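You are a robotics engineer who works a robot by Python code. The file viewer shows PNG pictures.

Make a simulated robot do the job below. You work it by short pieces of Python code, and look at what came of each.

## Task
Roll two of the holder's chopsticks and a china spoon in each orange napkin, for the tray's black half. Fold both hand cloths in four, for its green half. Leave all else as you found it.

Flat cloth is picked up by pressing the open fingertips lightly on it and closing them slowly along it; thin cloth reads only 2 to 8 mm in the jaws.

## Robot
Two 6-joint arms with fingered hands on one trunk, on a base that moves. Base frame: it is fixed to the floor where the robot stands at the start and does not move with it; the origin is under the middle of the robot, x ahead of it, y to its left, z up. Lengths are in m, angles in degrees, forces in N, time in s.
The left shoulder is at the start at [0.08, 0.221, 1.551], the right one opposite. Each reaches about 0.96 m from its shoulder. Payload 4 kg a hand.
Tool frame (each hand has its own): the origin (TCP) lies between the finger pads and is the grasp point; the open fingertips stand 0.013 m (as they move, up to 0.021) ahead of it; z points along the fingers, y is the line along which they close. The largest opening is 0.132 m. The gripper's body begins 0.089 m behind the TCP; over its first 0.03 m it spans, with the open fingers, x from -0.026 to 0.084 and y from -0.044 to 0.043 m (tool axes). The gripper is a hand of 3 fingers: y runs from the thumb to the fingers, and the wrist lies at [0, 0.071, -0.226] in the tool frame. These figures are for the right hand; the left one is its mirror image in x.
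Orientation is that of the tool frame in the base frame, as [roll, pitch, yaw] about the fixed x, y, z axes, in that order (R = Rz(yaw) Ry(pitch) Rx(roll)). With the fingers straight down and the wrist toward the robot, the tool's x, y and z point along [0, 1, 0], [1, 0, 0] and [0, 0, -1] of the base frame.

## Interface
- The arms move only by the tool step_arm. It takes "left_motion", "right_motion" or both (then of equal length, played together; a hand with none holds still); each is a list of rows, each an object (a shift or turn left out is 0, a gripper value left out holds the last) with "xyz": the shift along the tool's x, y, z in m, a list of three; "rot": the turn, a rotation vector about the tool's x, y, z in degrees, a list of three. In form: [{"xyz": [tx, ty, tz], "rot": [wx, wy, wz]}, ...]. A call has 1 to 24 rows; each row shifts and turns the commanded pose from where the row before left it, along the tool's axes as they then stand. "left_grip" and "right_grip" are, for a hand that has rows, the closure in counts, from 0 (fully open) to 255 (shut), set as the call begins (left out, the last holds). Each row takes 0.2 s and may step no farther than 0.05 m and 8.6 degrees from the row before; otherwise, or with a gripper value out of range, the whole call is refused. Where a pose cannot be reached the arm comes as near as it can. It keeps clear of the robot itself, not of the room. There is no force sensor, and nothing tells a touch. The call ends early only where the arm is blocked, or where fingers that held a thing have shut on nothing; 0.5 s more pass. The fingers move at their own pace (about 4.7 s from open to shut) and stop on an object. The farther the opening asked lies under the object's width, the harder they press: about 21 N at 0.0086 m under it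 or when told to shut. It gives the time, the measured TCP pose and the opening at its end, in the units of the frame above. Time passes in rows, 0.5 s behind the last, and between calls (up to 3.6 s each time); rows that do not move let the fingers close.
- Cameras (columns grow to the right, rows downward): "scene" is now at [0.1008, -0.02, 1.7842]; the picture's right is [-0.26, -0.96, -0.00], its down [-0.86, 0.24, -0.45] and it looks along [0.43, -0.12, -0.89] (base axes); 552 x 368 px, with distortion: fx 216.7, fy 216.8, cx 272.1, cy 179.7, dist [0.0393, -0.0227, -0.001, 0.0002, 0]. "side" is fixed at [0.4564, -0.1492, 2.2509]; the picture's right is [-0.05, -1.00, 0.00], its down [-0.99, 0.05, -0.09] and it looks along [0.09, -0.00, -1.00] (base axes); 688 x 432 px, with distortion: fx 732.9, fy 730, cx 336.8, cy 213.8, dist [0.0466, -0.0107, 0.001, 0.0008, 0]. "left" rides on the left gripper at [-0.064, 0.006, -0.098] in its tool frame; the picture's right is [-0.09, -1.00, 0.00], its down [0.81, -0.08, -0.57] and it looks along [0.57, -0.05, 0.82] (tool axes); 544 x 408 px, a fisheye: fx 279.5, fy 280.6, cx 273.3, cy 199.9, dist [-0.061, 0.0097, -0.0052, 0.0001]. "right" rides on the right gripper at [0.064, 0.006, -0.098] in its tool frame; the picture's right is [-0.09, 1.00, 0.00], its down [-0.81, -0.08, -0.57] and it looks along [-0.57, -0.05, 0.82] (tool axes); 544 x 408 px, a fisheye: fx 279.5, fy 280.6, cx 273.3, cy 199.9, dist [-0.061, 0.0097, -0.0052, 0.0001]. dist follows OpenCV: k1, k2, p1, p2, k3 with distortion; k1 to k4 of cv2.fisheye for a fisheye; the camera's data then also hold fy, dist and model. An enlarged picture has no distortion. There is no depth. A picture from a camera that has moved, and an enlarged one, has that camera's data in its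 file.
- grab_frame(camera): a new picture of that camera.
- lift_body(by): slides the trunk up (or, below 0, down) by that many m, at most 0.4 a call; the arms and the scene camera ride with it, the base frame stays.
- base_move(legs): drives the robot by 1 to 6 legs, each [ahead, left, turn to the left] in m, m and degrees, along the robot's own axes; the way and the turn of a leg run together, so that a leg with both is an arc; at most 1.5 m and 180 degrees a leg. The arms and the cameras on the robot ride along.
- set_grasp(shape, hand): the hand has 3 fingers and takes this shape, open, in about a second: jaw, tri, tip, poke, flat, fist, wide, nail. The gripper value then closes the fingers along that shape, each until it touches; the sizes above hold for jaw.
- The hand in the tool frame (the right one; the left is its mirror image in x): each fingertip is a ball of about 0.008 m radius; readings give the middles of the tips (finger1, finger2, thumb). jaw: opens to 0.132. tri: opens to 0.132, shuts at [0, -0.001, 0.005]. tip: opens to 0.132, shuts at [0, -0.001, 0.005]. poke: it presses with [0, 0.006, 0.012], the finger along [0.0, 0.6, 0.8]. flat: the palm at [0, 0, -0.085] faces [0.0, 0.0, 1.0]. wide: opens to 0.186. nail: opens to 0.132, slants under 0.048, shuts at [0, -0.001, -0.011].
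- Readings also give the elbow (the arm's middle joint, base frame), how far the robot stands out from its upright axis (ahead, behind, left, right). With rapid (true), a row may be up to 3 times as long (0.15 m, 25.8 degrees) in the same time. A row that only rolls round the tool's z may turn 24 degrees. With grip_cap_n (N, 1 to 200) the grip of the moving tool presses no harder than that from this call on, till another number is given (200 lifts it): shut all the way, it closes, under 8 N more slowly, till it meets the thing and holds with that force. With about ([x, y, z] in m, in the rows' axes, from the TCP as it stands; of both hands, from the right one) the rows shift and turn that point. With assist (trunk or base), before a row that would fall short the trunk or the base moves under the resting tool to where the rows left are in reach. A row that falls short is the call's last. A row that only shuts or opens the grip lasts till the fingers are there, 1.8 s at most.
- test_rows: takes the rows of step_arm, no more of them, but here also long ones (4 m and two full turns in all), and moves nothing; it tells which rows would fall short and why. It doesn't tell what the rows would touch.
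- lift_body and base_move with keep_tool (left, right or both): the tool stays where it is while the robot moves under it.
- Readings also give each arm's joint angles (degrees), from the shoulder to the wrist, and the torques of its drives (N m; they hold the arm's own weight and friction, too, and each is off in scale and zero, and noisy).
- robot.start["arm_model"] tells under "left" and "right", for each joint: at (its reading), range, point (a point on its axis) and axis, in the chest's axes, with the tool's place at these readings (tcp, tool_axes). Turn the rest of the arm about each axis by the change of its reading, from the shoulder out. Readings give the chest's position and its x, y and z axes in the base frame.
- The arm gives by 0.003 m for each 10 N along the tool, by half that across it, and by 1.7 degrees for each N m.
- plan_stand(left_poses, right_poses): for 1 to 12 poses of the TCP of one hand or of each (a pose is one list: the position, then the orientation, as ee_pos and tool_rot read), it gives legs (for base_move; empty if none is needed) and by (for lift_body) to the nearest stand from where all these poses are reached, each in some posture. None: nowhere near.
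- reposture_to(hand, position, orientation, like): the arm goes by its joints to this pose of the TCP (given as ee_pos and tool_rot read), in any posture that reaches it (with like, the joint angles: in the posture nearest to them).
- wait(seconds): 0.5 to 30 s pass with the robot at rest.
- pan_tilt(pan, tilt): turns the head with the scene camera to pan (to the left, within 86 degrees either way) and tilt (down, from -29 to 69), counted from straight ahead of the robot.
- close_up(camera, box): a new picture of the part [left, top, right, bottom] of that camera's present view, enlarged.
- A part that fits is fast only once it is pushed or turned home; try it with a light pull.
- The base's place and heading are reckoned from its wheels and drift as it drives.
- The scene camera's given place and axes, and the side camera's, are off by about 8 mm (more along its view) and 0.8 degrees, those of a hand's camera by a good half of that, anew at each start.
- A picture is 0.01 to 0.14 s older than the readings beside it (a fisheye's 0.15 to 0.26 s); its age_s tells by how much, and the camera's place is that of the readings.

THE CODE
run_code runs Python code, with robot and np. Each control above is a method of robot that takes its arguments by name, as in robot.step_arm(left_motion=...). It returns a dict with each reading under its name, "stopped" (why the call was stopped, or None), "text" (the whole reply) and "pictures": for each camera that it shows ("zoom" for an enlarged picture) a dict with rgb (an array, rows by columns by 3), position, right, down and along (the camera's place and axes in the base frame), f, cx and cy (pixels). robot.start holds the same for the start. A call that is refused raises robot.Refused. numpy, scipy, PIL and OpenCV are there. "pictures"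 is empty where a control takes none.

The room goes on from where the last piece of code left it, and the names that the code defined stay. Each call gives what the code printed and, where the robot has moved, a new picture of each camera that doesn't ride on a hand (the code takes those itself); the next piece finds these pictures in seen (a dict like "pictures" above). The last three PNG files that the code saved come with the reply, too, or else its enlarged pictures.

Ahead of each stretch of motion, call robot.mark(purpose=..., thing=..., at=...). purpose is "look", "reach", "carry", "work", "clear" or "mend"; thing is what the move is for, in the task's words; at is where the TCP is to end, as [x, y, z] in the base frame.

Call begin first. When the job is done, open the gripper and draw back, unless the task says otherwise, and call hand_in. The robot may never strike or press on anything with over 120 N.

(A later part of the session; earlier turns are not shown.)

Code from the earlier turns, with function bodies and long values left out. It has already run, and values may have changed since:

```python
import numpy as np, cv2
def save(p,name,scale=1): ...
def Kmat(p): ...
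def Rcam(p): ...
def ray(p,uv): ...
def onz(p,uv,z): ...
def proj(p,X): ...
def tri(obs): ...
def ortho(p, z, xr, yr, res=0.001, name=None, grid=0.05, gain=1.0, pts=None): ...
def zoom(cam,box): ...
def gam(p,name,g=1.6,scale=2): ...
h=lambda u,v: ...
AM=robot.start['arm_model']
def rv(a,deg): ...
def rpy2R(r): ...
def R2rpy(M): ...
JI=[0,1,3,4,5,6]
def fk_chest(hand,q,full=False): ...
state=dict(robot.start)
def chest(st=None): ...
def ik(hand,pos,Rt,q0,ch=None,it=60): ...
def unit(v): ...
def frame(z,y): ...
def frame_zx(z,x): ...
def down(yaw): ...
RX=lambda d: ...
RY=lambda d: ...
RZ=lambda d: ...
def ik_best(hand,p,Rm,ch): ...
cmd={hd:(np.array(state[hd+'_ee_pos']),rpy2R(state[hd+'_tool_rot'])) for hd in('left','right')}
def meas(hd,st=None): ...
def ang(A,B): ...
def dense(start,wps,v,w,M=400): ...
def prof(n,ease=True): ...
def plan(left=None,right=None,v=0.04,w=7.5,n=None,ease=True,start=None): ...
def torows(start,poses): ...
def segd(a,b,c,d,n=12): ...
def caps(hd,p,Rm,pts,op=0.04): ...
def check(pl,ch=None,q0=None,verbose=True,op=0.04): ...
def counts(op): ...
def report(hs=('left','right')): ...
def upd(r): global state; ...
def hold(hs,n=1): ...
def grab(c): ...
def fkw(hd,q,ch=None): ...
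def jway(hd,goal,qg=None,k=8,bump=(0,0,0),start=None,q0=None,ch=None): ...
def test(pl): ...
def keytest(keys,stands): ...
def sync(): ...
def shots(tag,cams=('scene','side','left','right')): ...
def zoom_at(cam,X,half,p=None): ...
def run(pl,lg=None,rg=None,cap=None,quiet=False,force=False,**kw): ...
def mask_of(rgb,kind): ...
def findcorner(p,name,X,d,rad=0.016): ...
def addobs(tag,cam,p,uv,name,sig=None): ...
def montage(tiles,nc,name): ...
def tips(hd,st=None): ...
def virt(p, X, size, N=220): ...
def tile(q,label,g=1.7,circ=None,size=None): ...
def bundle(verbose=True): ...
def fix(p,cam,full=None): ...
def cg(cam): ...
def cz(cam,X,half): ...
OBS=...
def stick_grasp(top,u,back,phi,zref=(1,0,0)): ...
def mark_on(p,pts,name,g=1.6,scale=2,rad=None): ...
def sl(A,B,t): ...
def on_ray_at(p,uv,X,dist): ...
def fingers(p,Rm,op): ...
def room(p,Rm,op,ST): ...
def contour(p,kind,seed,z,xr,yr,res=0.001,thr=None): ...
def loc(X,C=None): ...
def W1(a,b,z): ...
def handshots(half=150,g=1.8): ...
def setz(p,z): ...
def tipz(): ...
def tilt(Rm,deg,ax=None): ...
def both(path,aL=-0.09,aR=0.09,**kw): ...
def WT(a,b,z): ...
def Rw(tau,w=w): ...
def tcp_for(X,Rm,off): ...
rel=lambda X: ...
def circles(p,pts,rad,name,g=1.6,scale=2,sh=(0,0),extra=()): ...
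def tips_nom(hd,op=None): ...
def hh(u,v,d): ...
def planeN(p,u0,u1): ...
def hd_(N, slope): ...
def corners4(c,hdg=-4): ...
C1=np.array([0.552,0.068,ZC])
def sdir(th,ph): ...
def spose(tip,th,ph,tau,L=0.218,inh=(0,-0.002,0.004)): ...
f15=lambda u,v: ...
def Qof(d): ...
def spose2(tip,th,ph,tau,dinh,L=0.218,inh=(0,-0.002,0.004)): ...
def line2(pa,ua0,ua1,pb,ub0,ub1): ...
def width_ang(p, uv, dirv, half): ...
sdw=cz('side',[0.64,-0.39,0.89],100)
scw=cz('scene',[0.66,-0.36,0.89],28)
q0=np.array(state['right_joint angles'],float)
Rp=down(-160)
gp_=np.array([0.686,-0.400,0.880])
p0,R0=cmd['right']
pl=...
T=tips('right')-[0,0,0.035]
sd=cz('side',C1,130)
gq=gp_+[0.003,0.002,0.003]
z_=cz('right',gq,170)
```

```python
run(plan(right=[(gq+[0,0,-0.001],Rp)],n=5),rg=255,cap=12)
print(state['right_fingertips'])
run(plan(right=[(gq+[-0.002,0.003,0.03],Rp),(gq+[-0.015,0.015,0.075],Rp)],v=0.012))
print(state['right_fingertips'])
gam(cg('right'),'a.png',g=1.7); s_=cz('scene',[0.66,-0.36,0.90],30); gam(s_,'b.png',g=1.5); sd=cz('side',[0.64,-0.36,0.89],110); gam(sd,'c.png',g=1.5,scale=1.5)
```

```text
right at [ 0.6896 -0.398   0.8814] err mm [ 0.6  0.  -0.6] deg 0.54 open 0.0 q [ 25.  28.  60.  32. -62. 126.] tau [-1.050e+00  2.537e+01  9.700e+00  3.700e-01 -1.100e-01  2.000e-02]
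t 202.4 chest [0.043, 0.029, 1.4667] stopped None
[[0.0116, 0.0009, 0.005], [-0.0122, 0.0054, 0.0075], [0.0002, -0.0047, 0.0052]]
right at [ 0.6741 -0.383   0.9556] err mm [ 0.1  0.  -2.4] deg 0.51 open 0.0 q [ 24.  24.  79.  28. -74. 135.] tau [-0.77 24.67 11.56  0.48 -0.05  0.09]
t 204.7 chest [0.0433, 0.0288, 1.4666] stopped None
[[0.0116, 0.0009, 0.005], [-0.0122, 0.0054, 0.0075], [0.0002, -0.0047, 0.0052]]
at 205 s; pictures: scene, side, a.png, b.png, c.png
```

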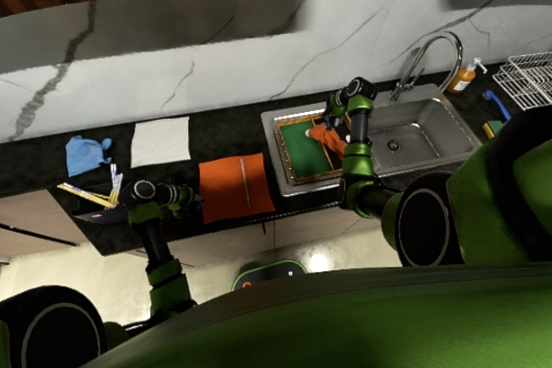

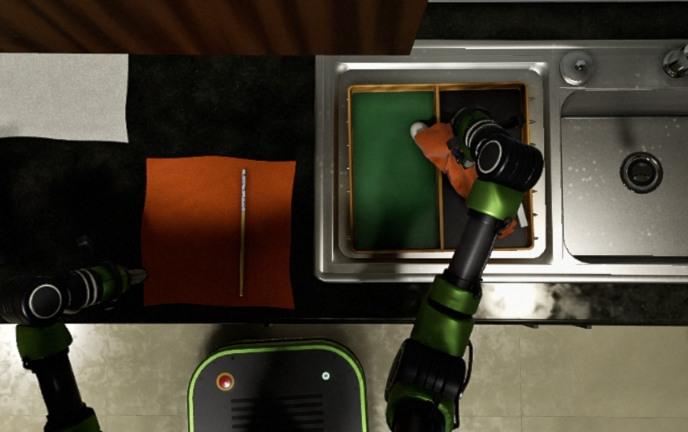

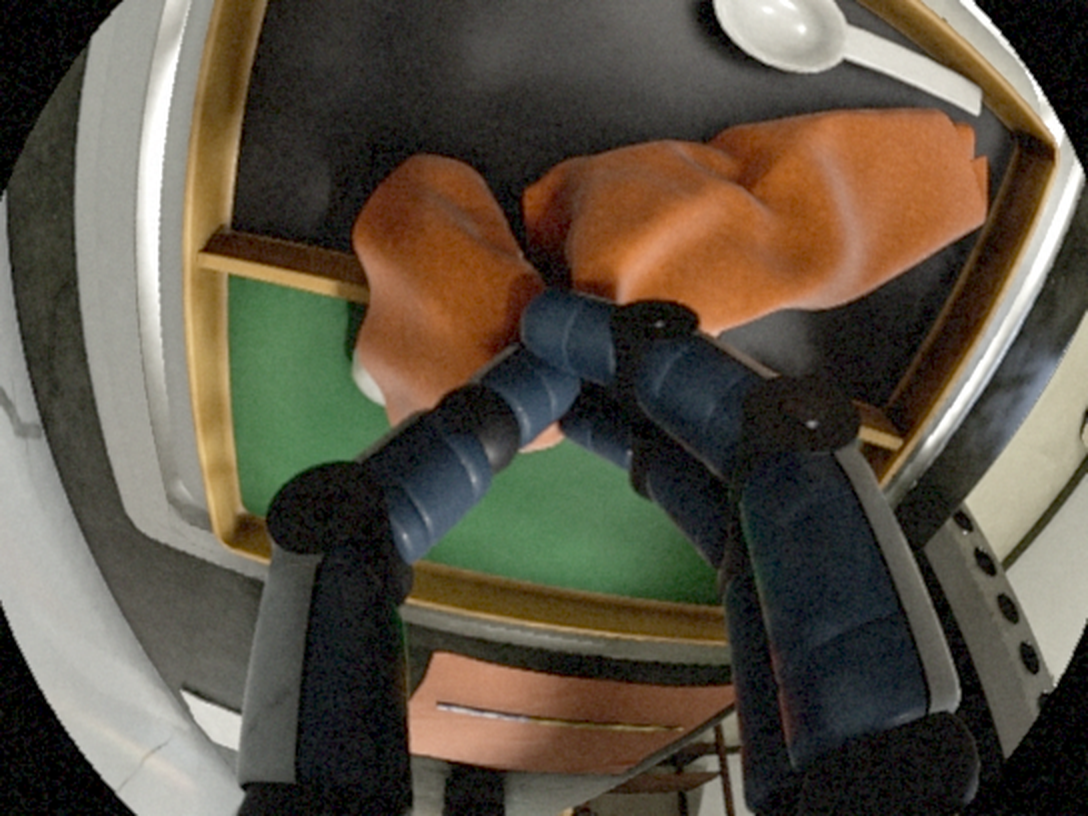

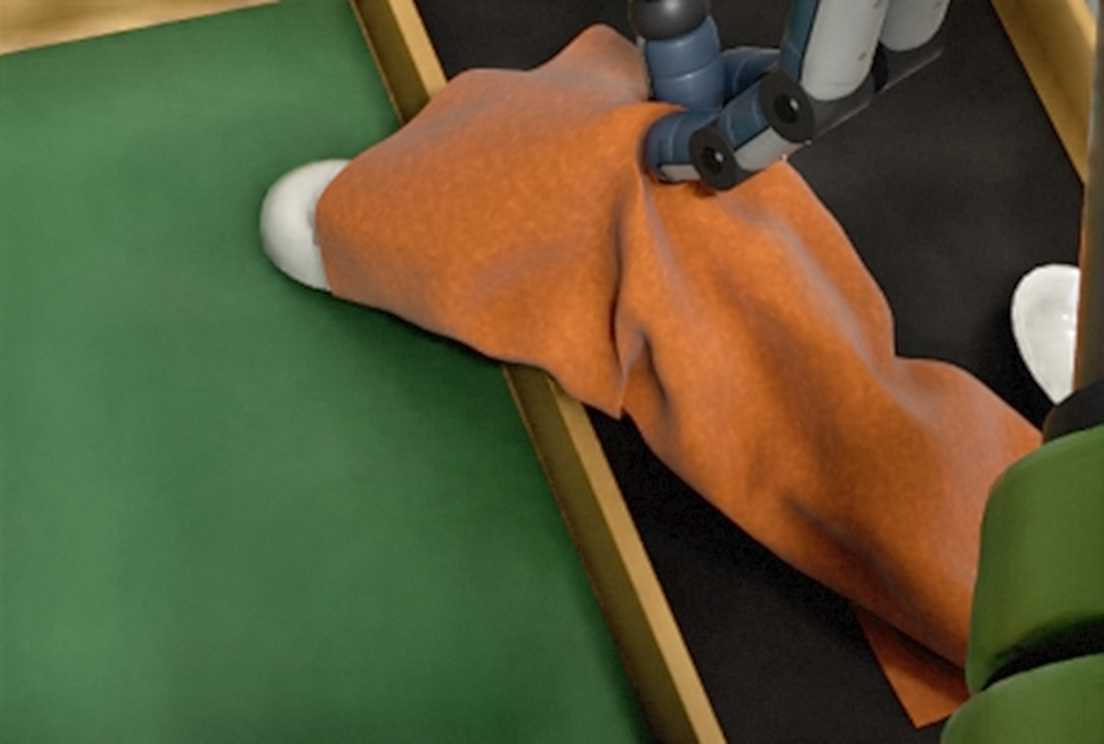

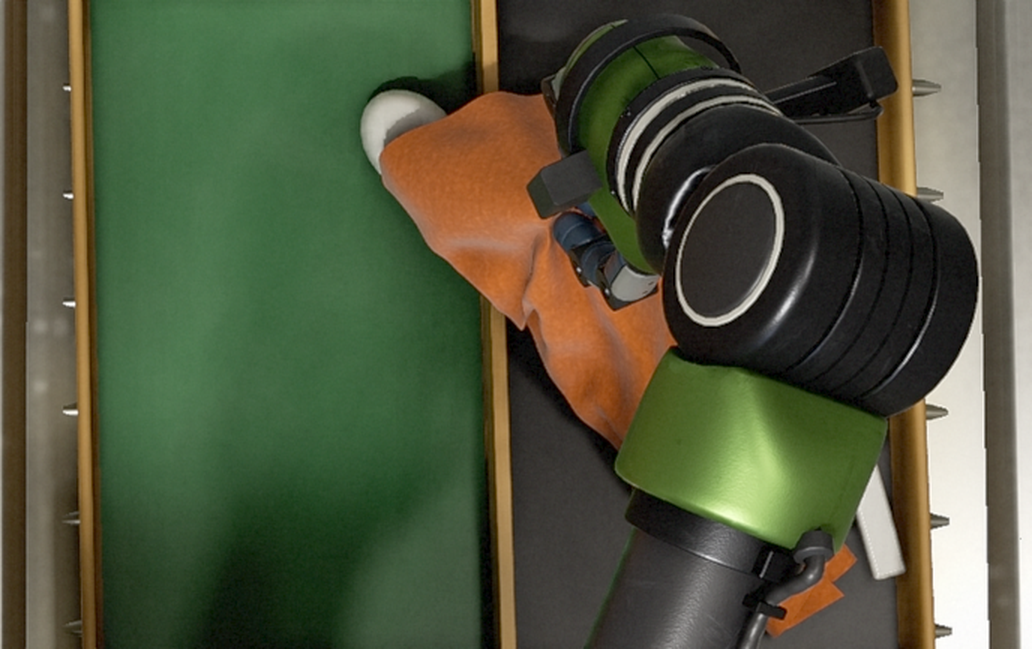

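```python
Rp2=down(-145)
run(plan(right=[(np.array([0.64,-0.37,1.025]),Rp2)],v=0.012))
gam(cg('right'),'a.png',g=1.7); s_=cz('scene',[0.64,-0.38,0.94],34); gam(s_,'b.png',g=1.5); zl_=cz('left',[0.64,-0.38,0.94],50); gam(zl_,'c.png',g=1.8)
```

```text
right at [ 0.6405 -0.3702  1.0232] err mm [ 0.5 -0.2 -1.8] deg 0.42 open 0.0 q [ 26.  24.  92.  34. -92. 128.] tau [-0.96 25.07  9.83  0.62 -0.08 -0.03]
t 206.9 chest [0.0432, 0.0288, 1.4666] stopped None
at 207 s; pictures: scene, side, a.png, b.png, c.png
```

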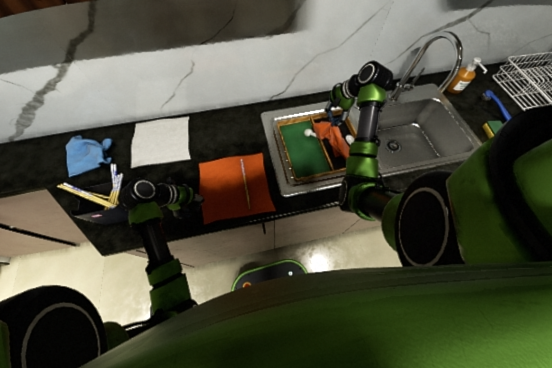

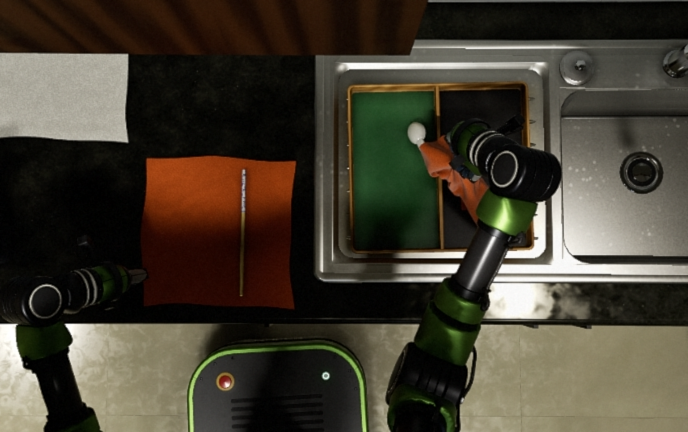

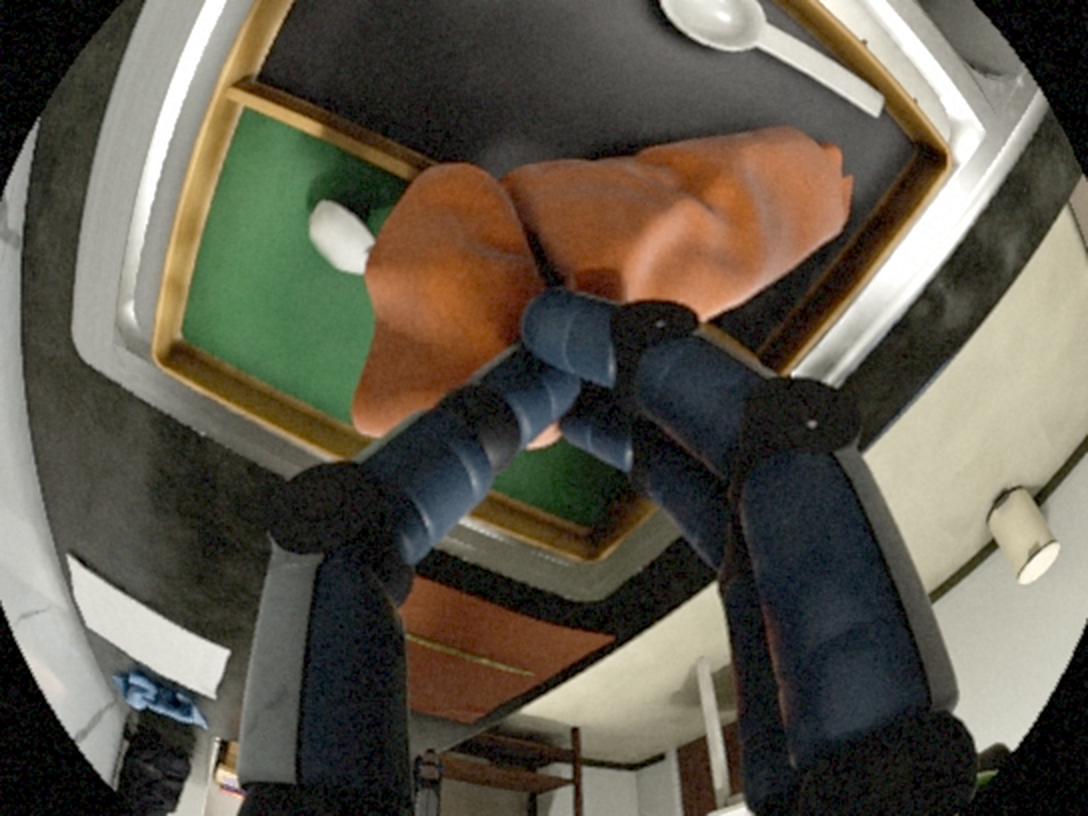

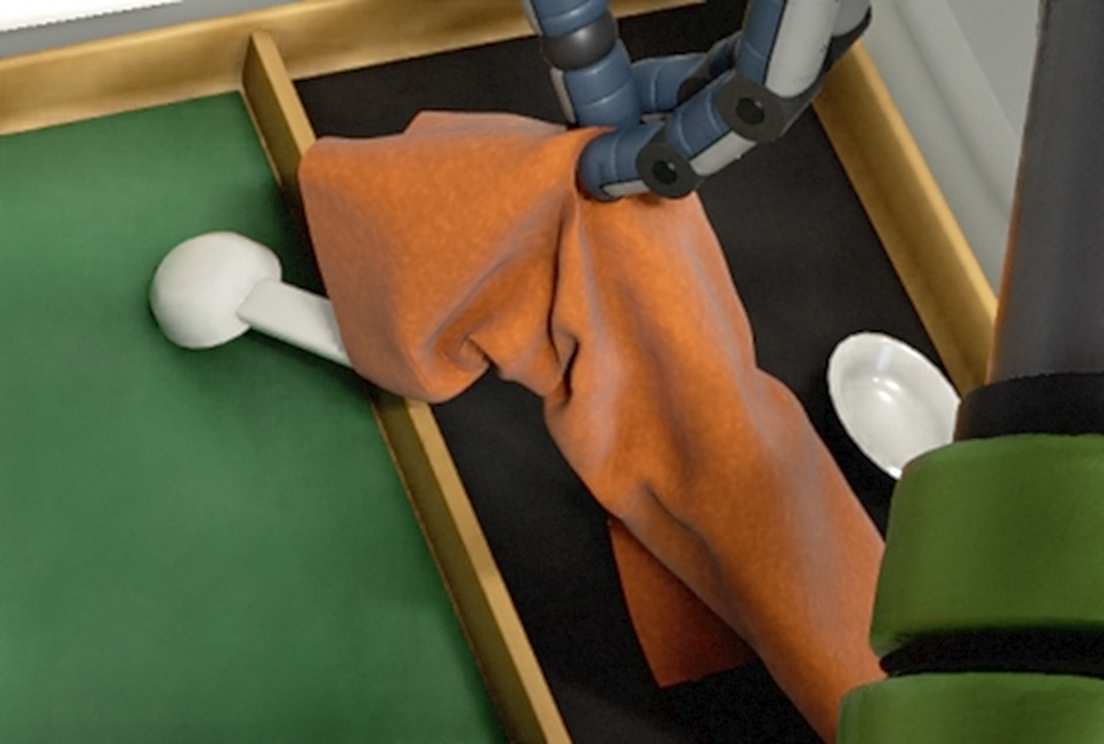

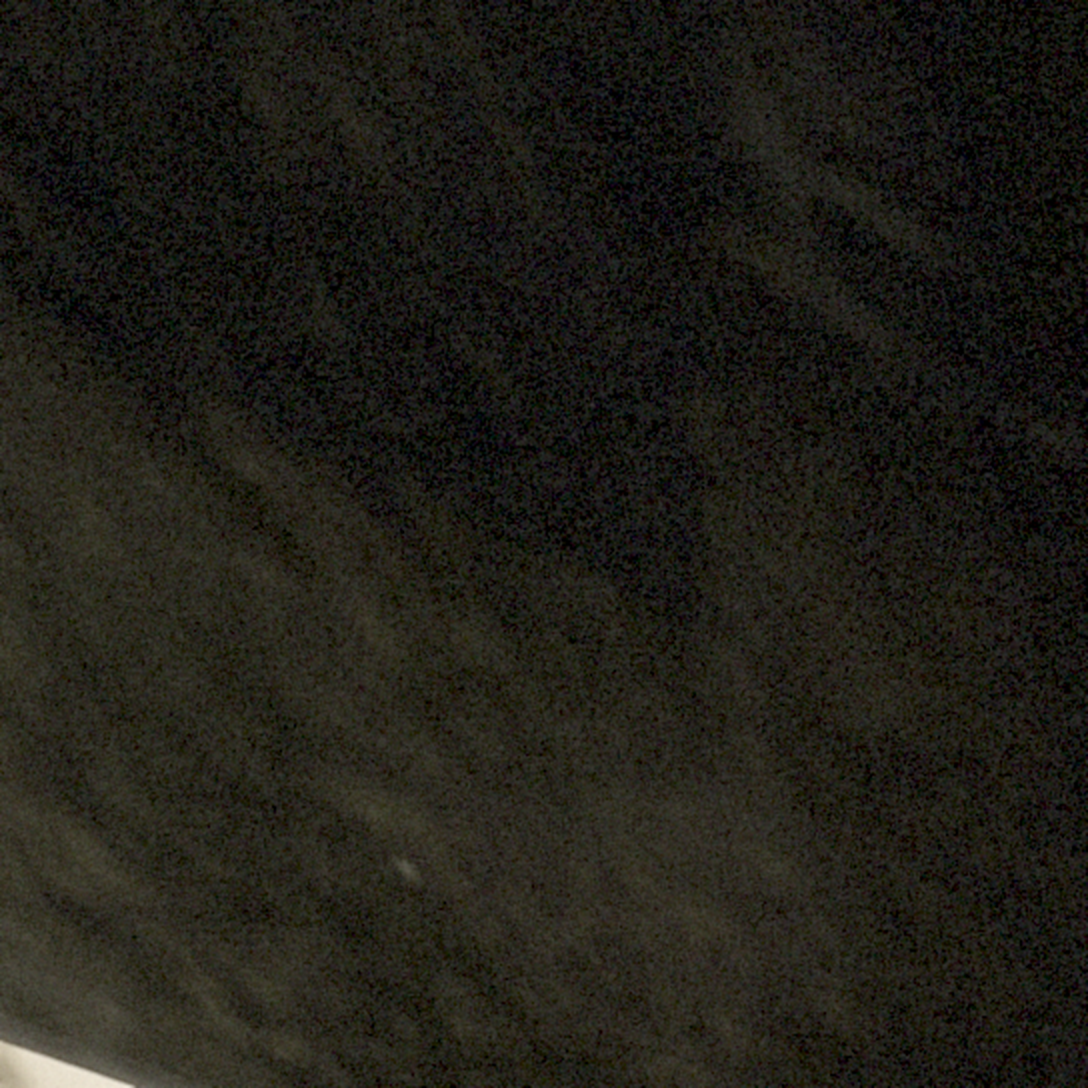

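```python
sd=cz('side',[0.66,-0.36,0.91],70); gam(sd,'a.png',g=1.6)
zr_=cz('right',[0.56,-0.45,0.88],90); gam(zr_,'b.png',g=1.8)
```

```text
at 207 s; pictures: a.png, b.png
```

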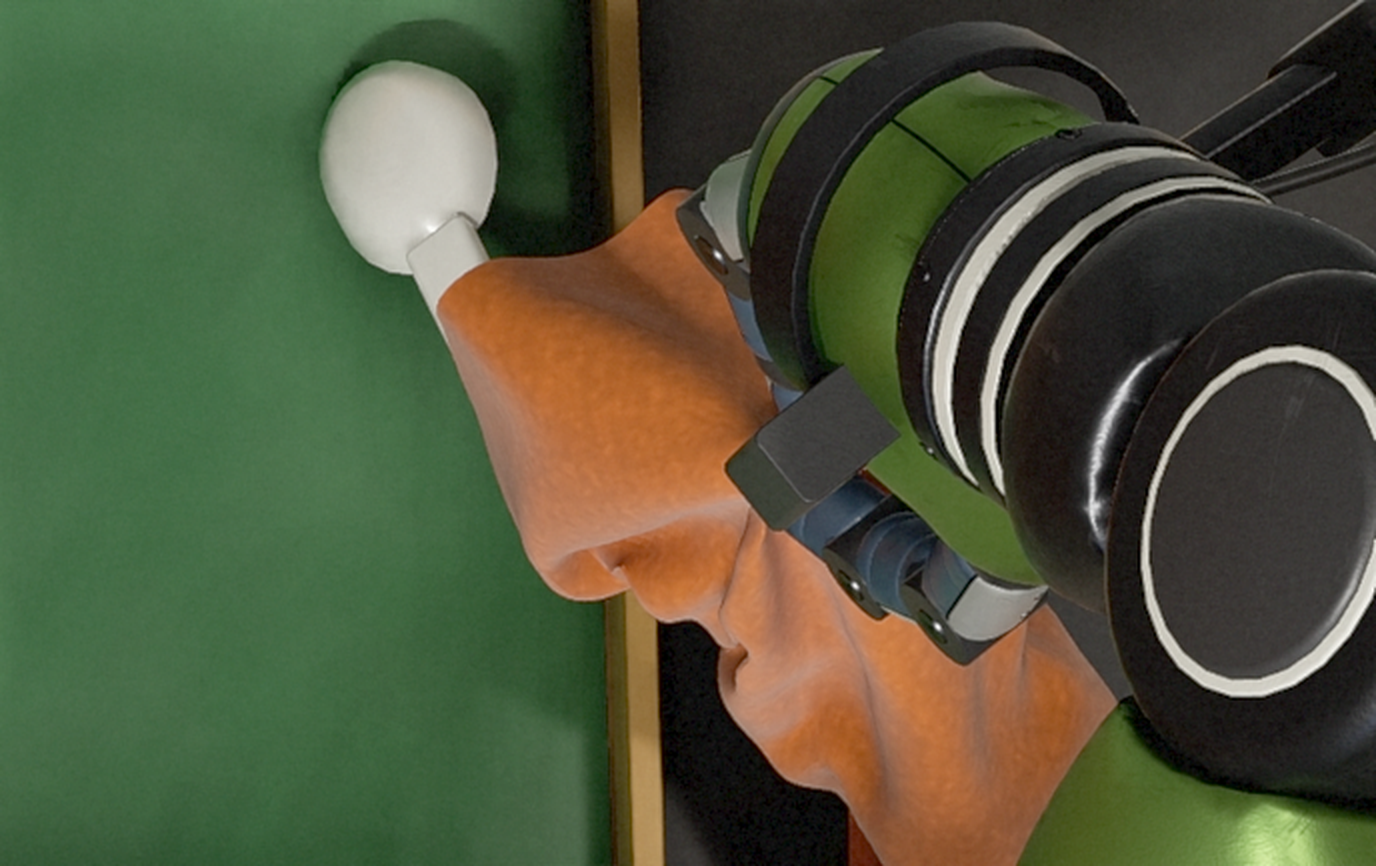

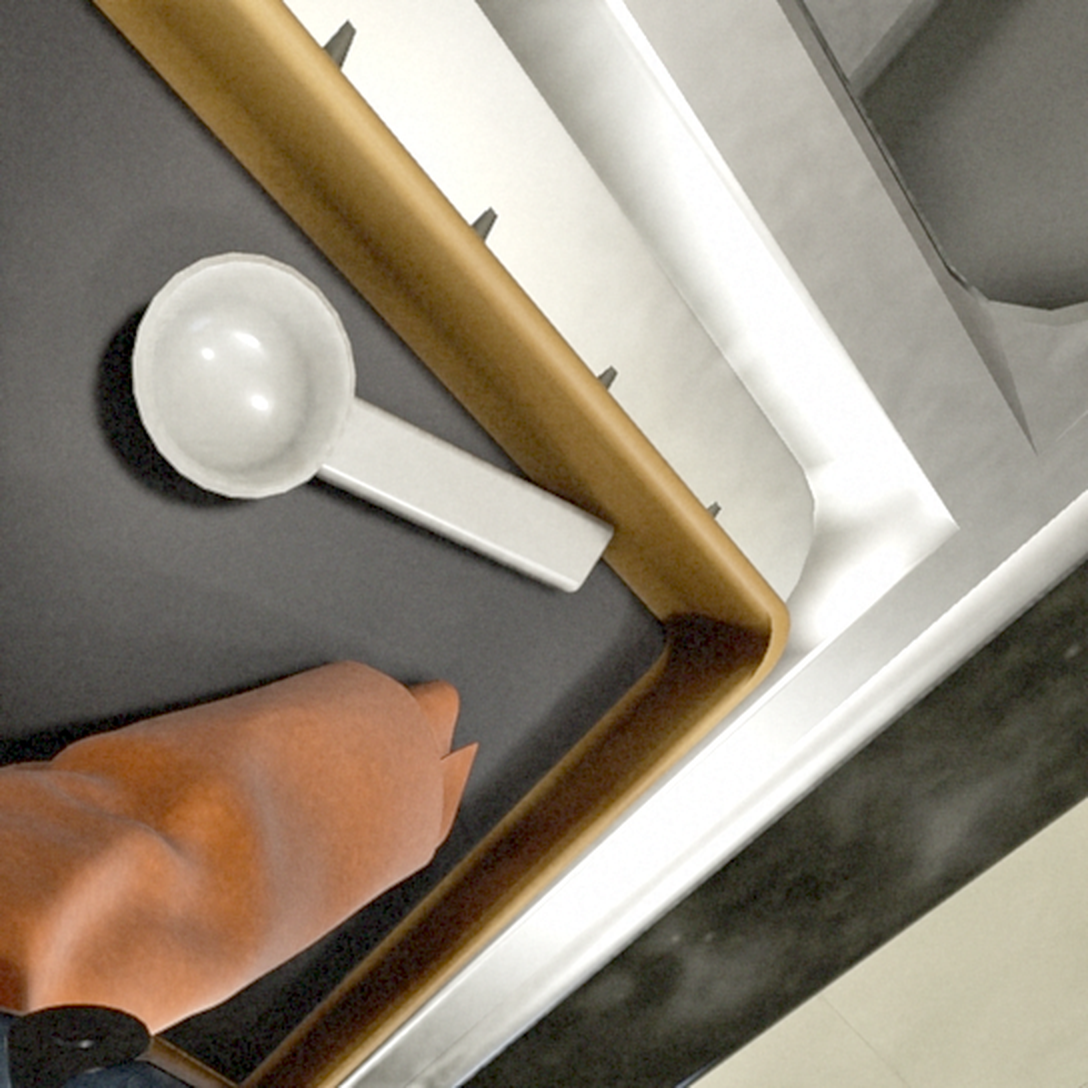

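```python
for nm,u1,u2 in (('neck l',(409,256),(238,315)),('neck r',(466,213),(262,282)),('mouth top',(440,308),(303,165)),('sling low',(565,596),(432,402)),('bowl tip',(372,68),(155,275))):
    print(nm,tri([(sd,h(*u1)),(s_,h(*u2))]))
print('handle at sling',tri([(sd,h(447,345)),(s_,h(350,364))]))
```

```text
neck l (array([ 0.69818046, -0.31129901,  0.89724879]), [0.0005, 0.0005])
neck r (array([ 0.70595886, -0.32181608,  0.89867685]), [0.0003, 0.0003])
mouth top (array([ 0.6721938 , -0.30482597,  0.9897528 ]), [0.0004, 0.0004])
sling low (array([ 0.6254255 , -0.33071384,  0.94265505]), [0.001, 0.001])
bowl tip (array([ 0.74269687, -0.3089923 ,  0.86265331]), [0.0014, 0.0014])
handle at sling (array([ 0.67490796, -0.32484918,  0.90250367]), [0.0099, 0.0099])
at 207 s; pictures: none, as the robot has not moved
```

```python
run(plan(right=[(np.array([0.625,-0.385,1.003]),Rp2),(np.array([0.585,-0.42,0.99]),Rp2)],v=0.012))
gam(cg('right'),'a.png',g=1.7); s_=cz('scene',[0.62,-0.39,0.92],32); gam(s_,'b.png',g=1.5); sd=cz('side',[0.64,-0.38,0.90],85); gam(sd,'c.png',g=1.6,scale=1.6)
```

```text
right at [ 0.5852 -0.4202  0.9881] err mm [ 0.2 -0.2 -1.9] deg 0.45 open 0.0 q [ 34.  19.  93.  37. -94. 120.] tau [-0.91 21.45 11.09  0.49 -0.22 -0.08]
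t 209.4 chest [0.043, 0.0286, 1.4666] stopped None
at 210 s; pictures: scene, side, a.png, b.png, c.png
```

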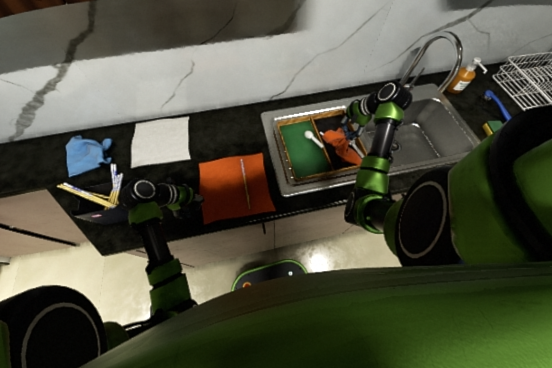

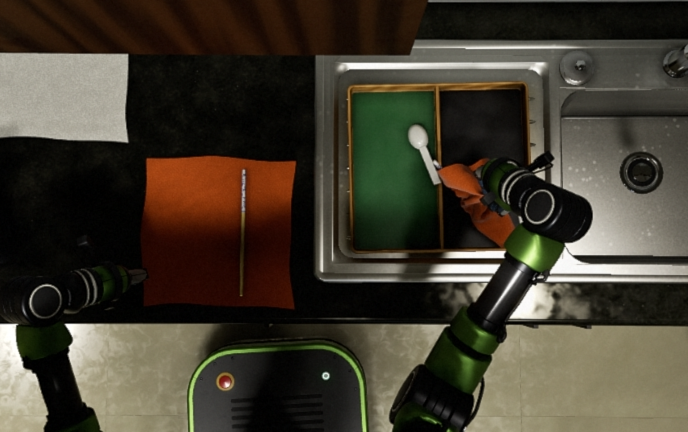

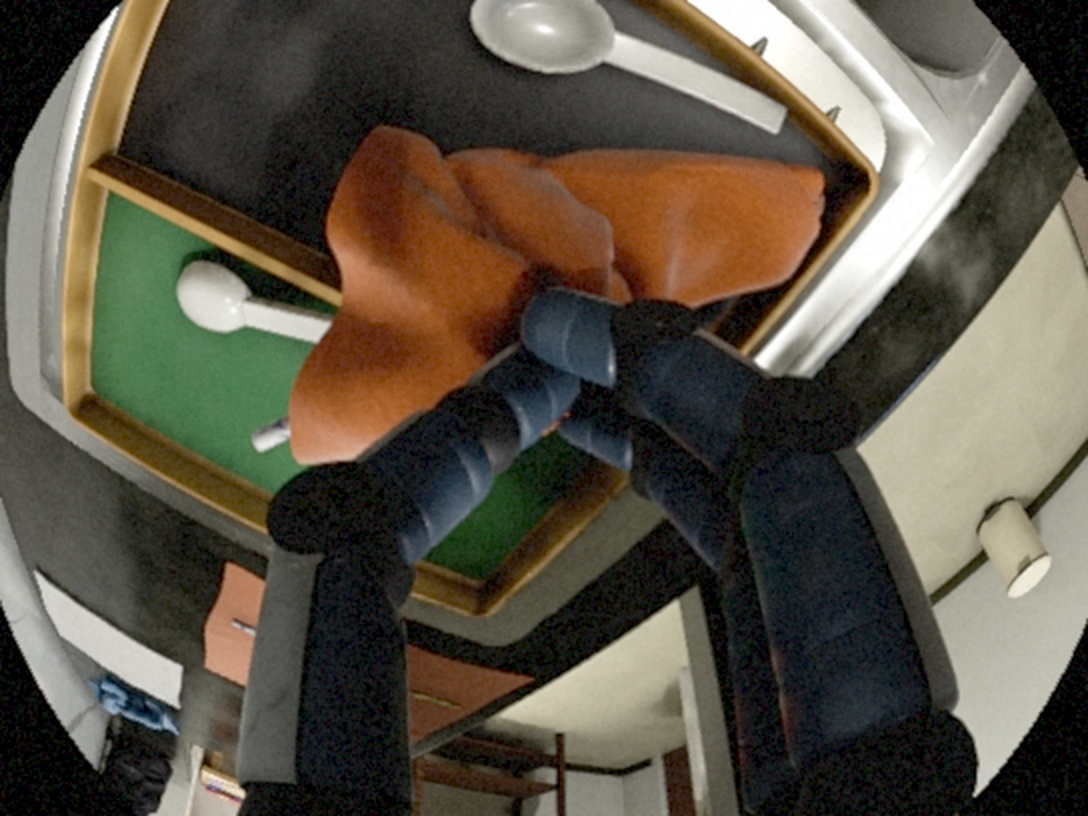

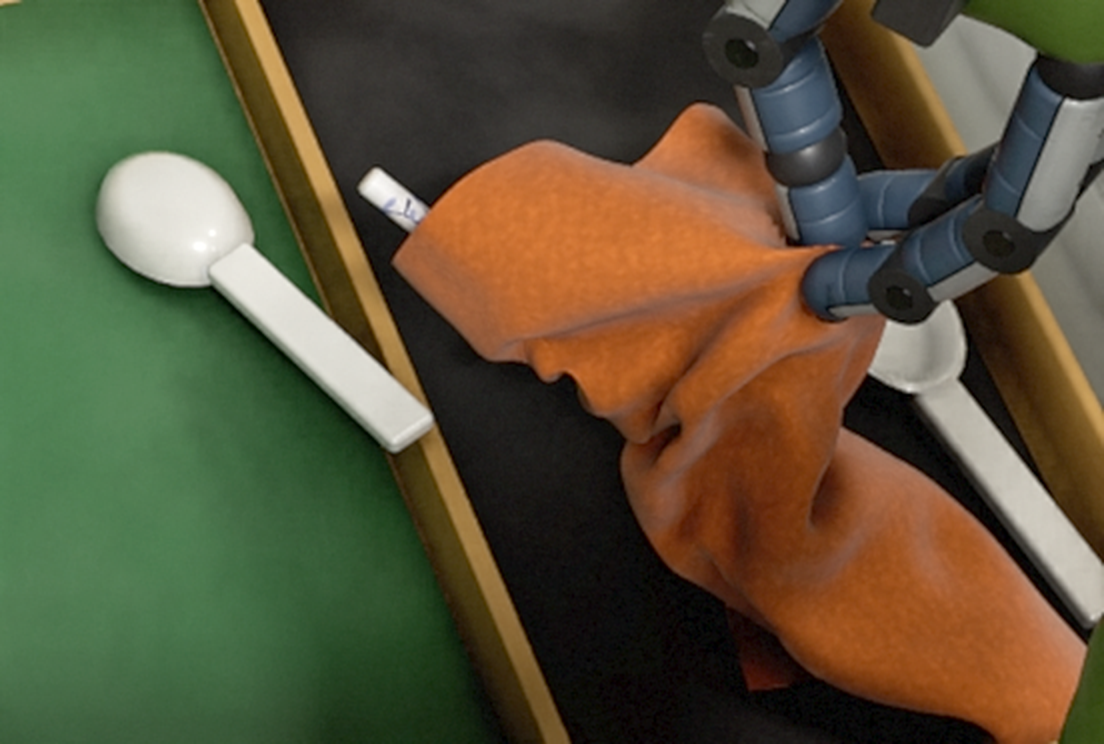

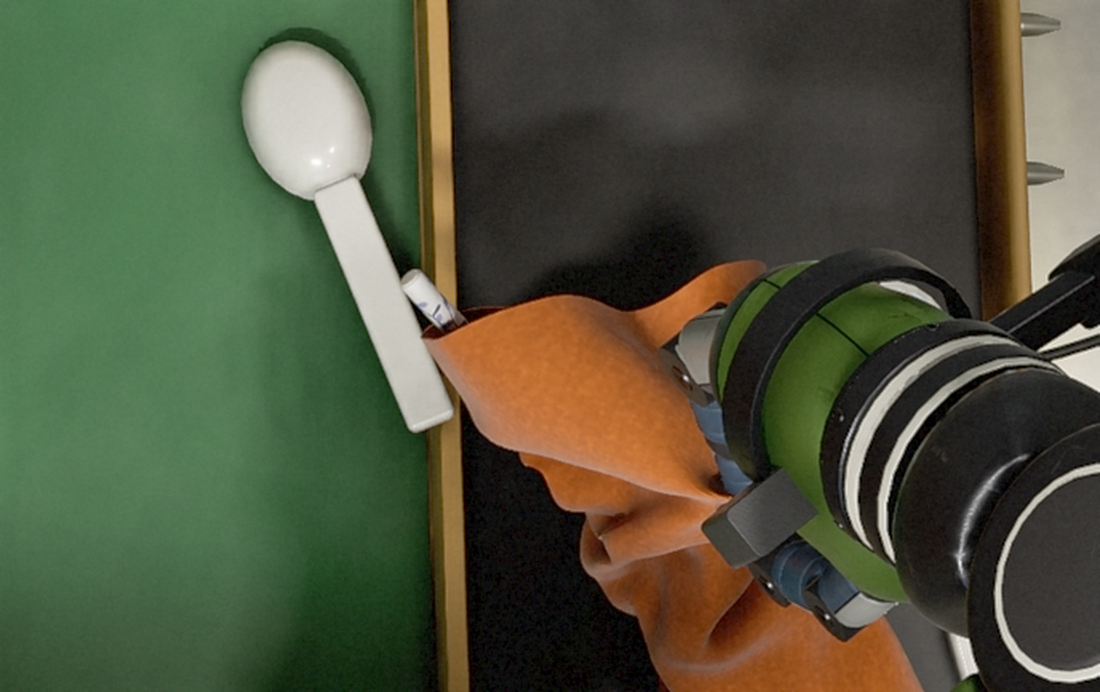

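```python
f16=lambda u,v:((u-0.3)/1.6,(v-0.3)/1.6)
zr_=cz('right',[0.65,-0.34,0.96],50); gam(zr_,'a.png',g=1.6)
pr_=cg('right')
Xa,r=tri([(sd,f16(411,278)),(s_,h(368,180)),(pr_,h(256,443))]); print(Xa,r)
Xa2,r=tri([(sd,f16(411,278)),(pr_,h(256,443))]); print(Xa2,r)
N1=unit(np.cross(ray(sd,f16(411,278))[0],ray(sd,f16(453,326))[0])); N2=planeN(s_,(368,180),(422,220)); N3=planeN(pr_,(256,443),(290,428))
u_,s__,vt=np.linalg.svd(np.array([N1,N2,N3])); ua=vt[2]*np.sign(vt[2][0]); print(ua,s__,'tip',Xa-ua*0.238)
print(OBS.keys())
```

```text
[ 0.65191561 -0.33332113  0.95592002] [0.0004, 0.0004, 0.0001]
[ 0.65209279 -0.33300654  0.95568517] [0.0001, 0.0001]
[0.69695537 0.64064601 0.32222028] [1.54491229 0.78275165 0.02336413] tip [ 0.48604023 -0.48579488  0.8792316 ]
dict_keys(['holder', 'c2', 'c5', 'c3', 'cl'])
at 210 s; pictures: a.png
```

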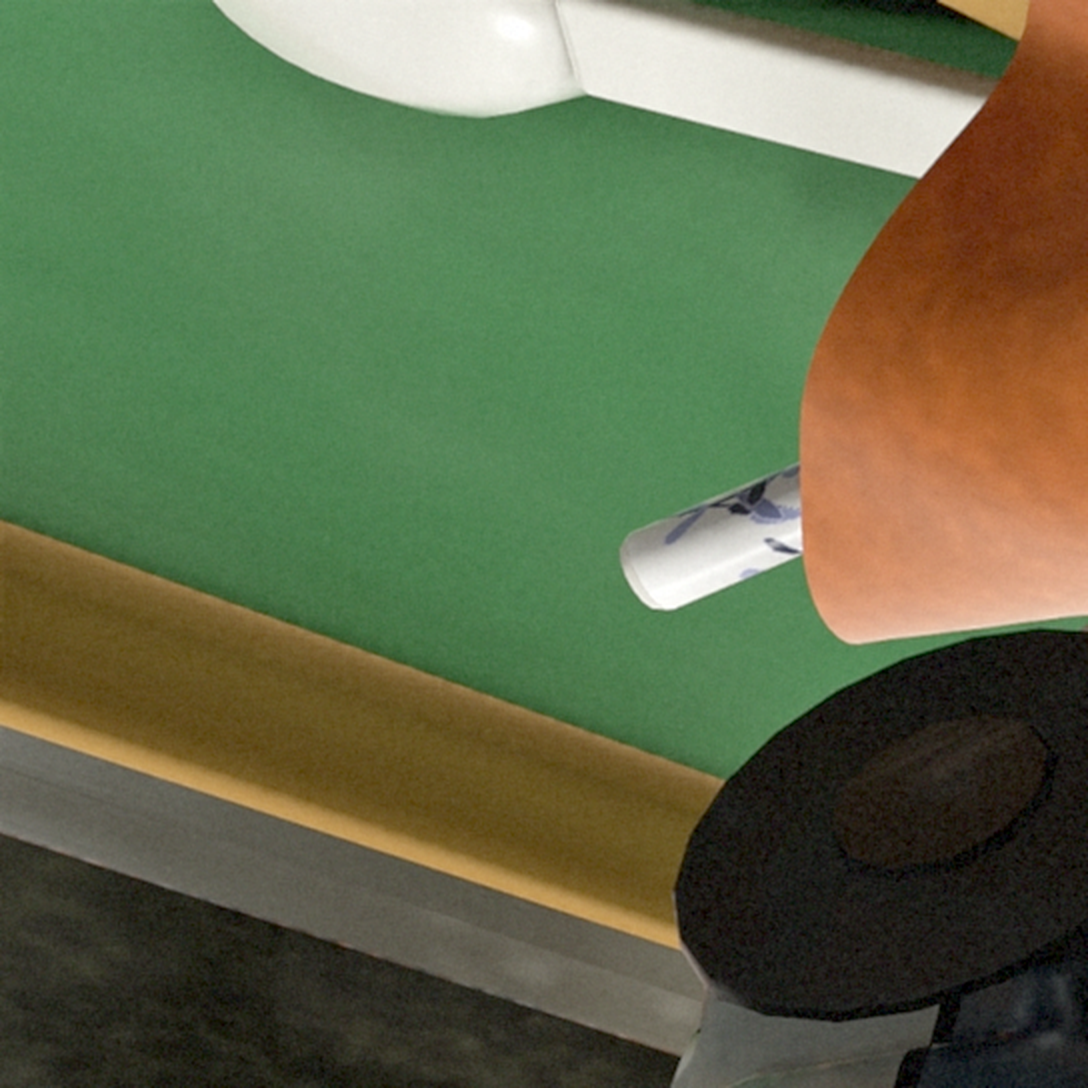

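```python
qL=np.array(state['left_joint angles'],float); qR=np.array(state['right_joint angles'],float)
pR=np.array([0.562,-0.443,0.978])
q_,_,_,ptsR=ik('right',pR,Rp2,qR); CR=caps('right',pR,Rp2,ptsR,0.0)
cp,cR=chest()
for dy in (0,-0.05,-0.1):
  for sgn in (1,-1):
    for phi in (-90,-75,-60,-45,-30,30,45,60,75,90):
        R0=frame_zx(unit(np.array([0,0,-1.])+ua*ua[2]),-ua*sgn); Rm=R0@rv([1,0,0],phi); p=Xa-ua*0.023-Rm[:,2]*0.003
        if Rm[1,2]>0: continue
        q,ep,er,pts=ik_best('left',p,Rm,(cp+[0,dy,0],cR)); CL=caps('left',p,Rm,pts,0.02)
        m=min((round(segd(a,b,c,d)-r-r2,3),k,k2) for k,(a,b,r) in CL.items() for k2,(c,d,r2) in CR.items())
        if ep<0.02: print(dy,sgn,phi,'z',Rm[:,2].round(2),'y',Rm[:,1].round(2),q[JI].round(),'%.3f %.1f'%(ep,er),m,'wrist z',pts[4][2].round(2))
```

```text
0 1 30 z [ 0.54 -0.18 -0.82] y [-0.47  0.75 -0.47] [ -55.   50.   19.  -94.  -13. -101.] 0.000 0.0 (np.float64(0.028), 'palm', 'palm') wrist z 1.1
0 1 45 z [ 0.65 -0.37 -0.67] y [-0.31  0.67 -0.67] [ -53.   41.   28. -154.  -18.  -43.] 0.000 0.0 (np.float64(0.054), 'palm', 'palm') wrist z 1.05
0 1 60 z [ 0.7  -0.53 -0.47] y [-0.13  0.56 -0.82] [-52.  41.  19.   2.  39. 160.] 0.009 0.1 (np.float64(0.074), 'thumb', 'thumb') wrist z 1.01
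0 -1 -90 z [ 0.68 -0.74 -0.  ] y [-0.24 -0.22  0.95] [-52.  46.  12. -66. -17.  54.] 0.002 0.1 (np.float64(0.077), 'fing', 'thumb') wrist z 1.02
0 -1 -75 z [ 0.72 -0.65 -0.25] y [-0.05 -0.4   0.91] [-54.  42.  29. -30. -40.  18.] 0.000 0.0 (np.float64(0.072), 'fing', 'thumb') wrist z 1.07
0 -1 -60 z [ 0.7  -0.53 -0.47] y [ 0.13 -0.56  0.82] [-55.  53.  17. -25. -54.  16.] 0.005 0.3 (np.float64(0.051), 'wrist', 'fore') wrist z 1.12
-0.05 1 30 z [ 0.54 -0.18 -0.82] y [-0.47  0.75 -0.47] [ -52.   35.   48.  -40.  -16. -157.] 0.000 0.0 (np.float64(0.028), 'palm', 'palm') wrist z 1.1
-0.05 1 45 z [ 0.65 -0.37 -0.67] y [-0.31  0.67 -0.67] [ -50.   29.   50. -145.   -8.  -53.] 0.000 0.0 (np.float64(0.054), 'palm', 'palm') wrist z 1.05
-0.05 1 60 z [ 0.7  -0.53 -0.47] y [-0.13  0.56 -0.82] [-48.  29.  40.  -5.  31. 165.] 0.000 0.0 (np.float64(0.074), 'thumb', 'thumb') wrist z 1.0
-0.05 1 75 z [ 0.72 -0.65 -0.25] y [ 0.05  0.4  -0.91] [-46.  39.  11. -10.  64. 168.] 0.016 0.4 (np.float64(0.08), 'thumb', 'thumb') wrist z 0.95
-0.05 -1 -90 z [ 0.68 -0.74 -0.  ] y [-0.24 -0.22  0.95] [-49.  28.  44. -33. -25.  17.] 0.000 0.0 (np.float64(0.077), 'fing', 'thumb') wrist z 1.02
-0.05 -1 -75 z [ 0.72 -0.65 -0.25] y [-0.05 -0.4   0.91] [-51.  30.  50. -24. -48.   8.] 0.000 0.0 (np.float64(0.072), 'fing', 'thumb') wrist z 1.07
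-0.05 -1 -60 z [ 0.7  -0.53 -0.47] y [ 0.13 -0.56  0.82] [-52.  37.  46. -21. -65.   7.] 0.000 0.0 (np.float64(0.051), 'wrist', 'fore') wrist z 1.11
-0.05 -1 -45 z [ 0.65 -0.37 -0.67] y [ 0.31 -0.67  0.67] [-53.  55.  19. -20. -72.  10.] 0.000 0.0 (np.float64(0.025), 'wrist', 'fore') wrist z 1.15
-0.1 1 30 z [ 0.54 -0.18 -0.82] y [-0.47  0.75 -0.47] [ -48.   26.   62.  -23.  -19. -172.] 0.006 3.8 (np.float64(0.028), 'palm', 'palm') wrist z 1.1
-0.1 1 45 z [ 0.65 -0.37 -0.67] y [-0.31  0.67 -0.67] [ -47.   21.   62. -154.   -2.  -44.] 0.000 0.0 (np.float64(0.054), 'palm', 'palm') wrist z 1.05
-0.1 1 60 z [ 0.7  -0.53 -0.47] y [-0.13  0.56 -0.82] [-44.  20.  54. 164. -26.  -5.] 0.000 1.7 (np.float64(0.074), 'thumb', 'thumb') wrist z 1.0
-0.1 1 75 z [ 0.72 -0.65 -0.25] y [ 0.05  0.4  -0.91] [-42.  29.  29. 164. -58.  -7.] 0.002 0.8 (np.float64(0.08), 'thumb', 'thumb') wrist z 0.94
-0.1 -1 -90 z [ 0.68 -0.74 -0.  ] y [-0.24 -0.22  0.95] [-45.  20.  57. -22. -27.   4.] 0.000 0.0 (np.float64(0.077), 'fing', 'thumb') wrist z 1.02
-0.1 -1 -75 z [ 0.72 -0.65 -0.25] y [-0.05 -0.4   0.91] [-47.  22.  63. -20. -51.   2.] 0.000 0.0 (np.float64(0.072), 'fing', 'thumb') wrist z 1.07
-0.1 -1 -60 z [ 0.7  -0.53 -0.47] y [ 0.13 -0.56  0.82] [-49.  29.  61. -19. -70.   2.] 0.000 0.0 (np.float64(0.051), 'wrist', 'fore') wrist z 1.11
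-0.1 -1 -45 z [ 0.65 -0.37 -0.67] y [ 0.31 -0.67  0.67] [-50.  39.  49. -19. -84.   3.] 0.000 0.0 (np.float64(0.025), 'wrist', 'fore') wrist z 1.15
-0.1 -1 -30 z [ 0.54 -0.18 -0.82] y [ 0.47 -0.75  0.47] [-50.  57.  18. -18. -87.   7.] 0.008 0.3 (np.float64(-0.004), 'wrist', 'palm') wrist z 1.17
at 210 s; pictures: none, as the robot has not moved
```

```python
Rp3=rv(sdir(-55,0),0)@rv(sdir(35,0),12)@rv(sdir(-55,0),10)@down(-145)
print(Rp3[:,2])
pl=plan(right=[(np.array([0.553,-0.432,0.976]),Rp3)],v=0.012,w=5); check(pl,op=0.0); run(pl)
pr_=cg('right'); gam(pr_,'a.png',g=1.7); s_=cz('scene',[0.59,-0.39,0.93],30); gam(s_,'b.png',g=1.5); sd=cz('side',[0.60,-0.38,0.92],75); gam(sd,'c.png',g=1.6)
```

```text
[ 0.02480274  0.26732438 -0.96328734]
right 4 rows; ik err 0.0000 0.0 qmin [ 36.  19.  86.  41. -98. 119.] qmax [ 42.  20.  91.  52. -95. 120.] end [ 42.  20.  86.  52. -98. 119.] dq 4.0
   near: {}
right at [ 0.5533 -0.433   0.9741] err mm [ 0.3 -1.  -1.9] deg 0.14 open 0.0 q [ 43.  19.  86.  52. -98. 119.] tau [-0.9  23.15 10.19  0.89 -0.32  0.05]
t 211.0 chest [0.0429, 0.0284, 1.4666] stopped None
at 211 s; pictures: scene, side, a.png, b.png, c.png
```

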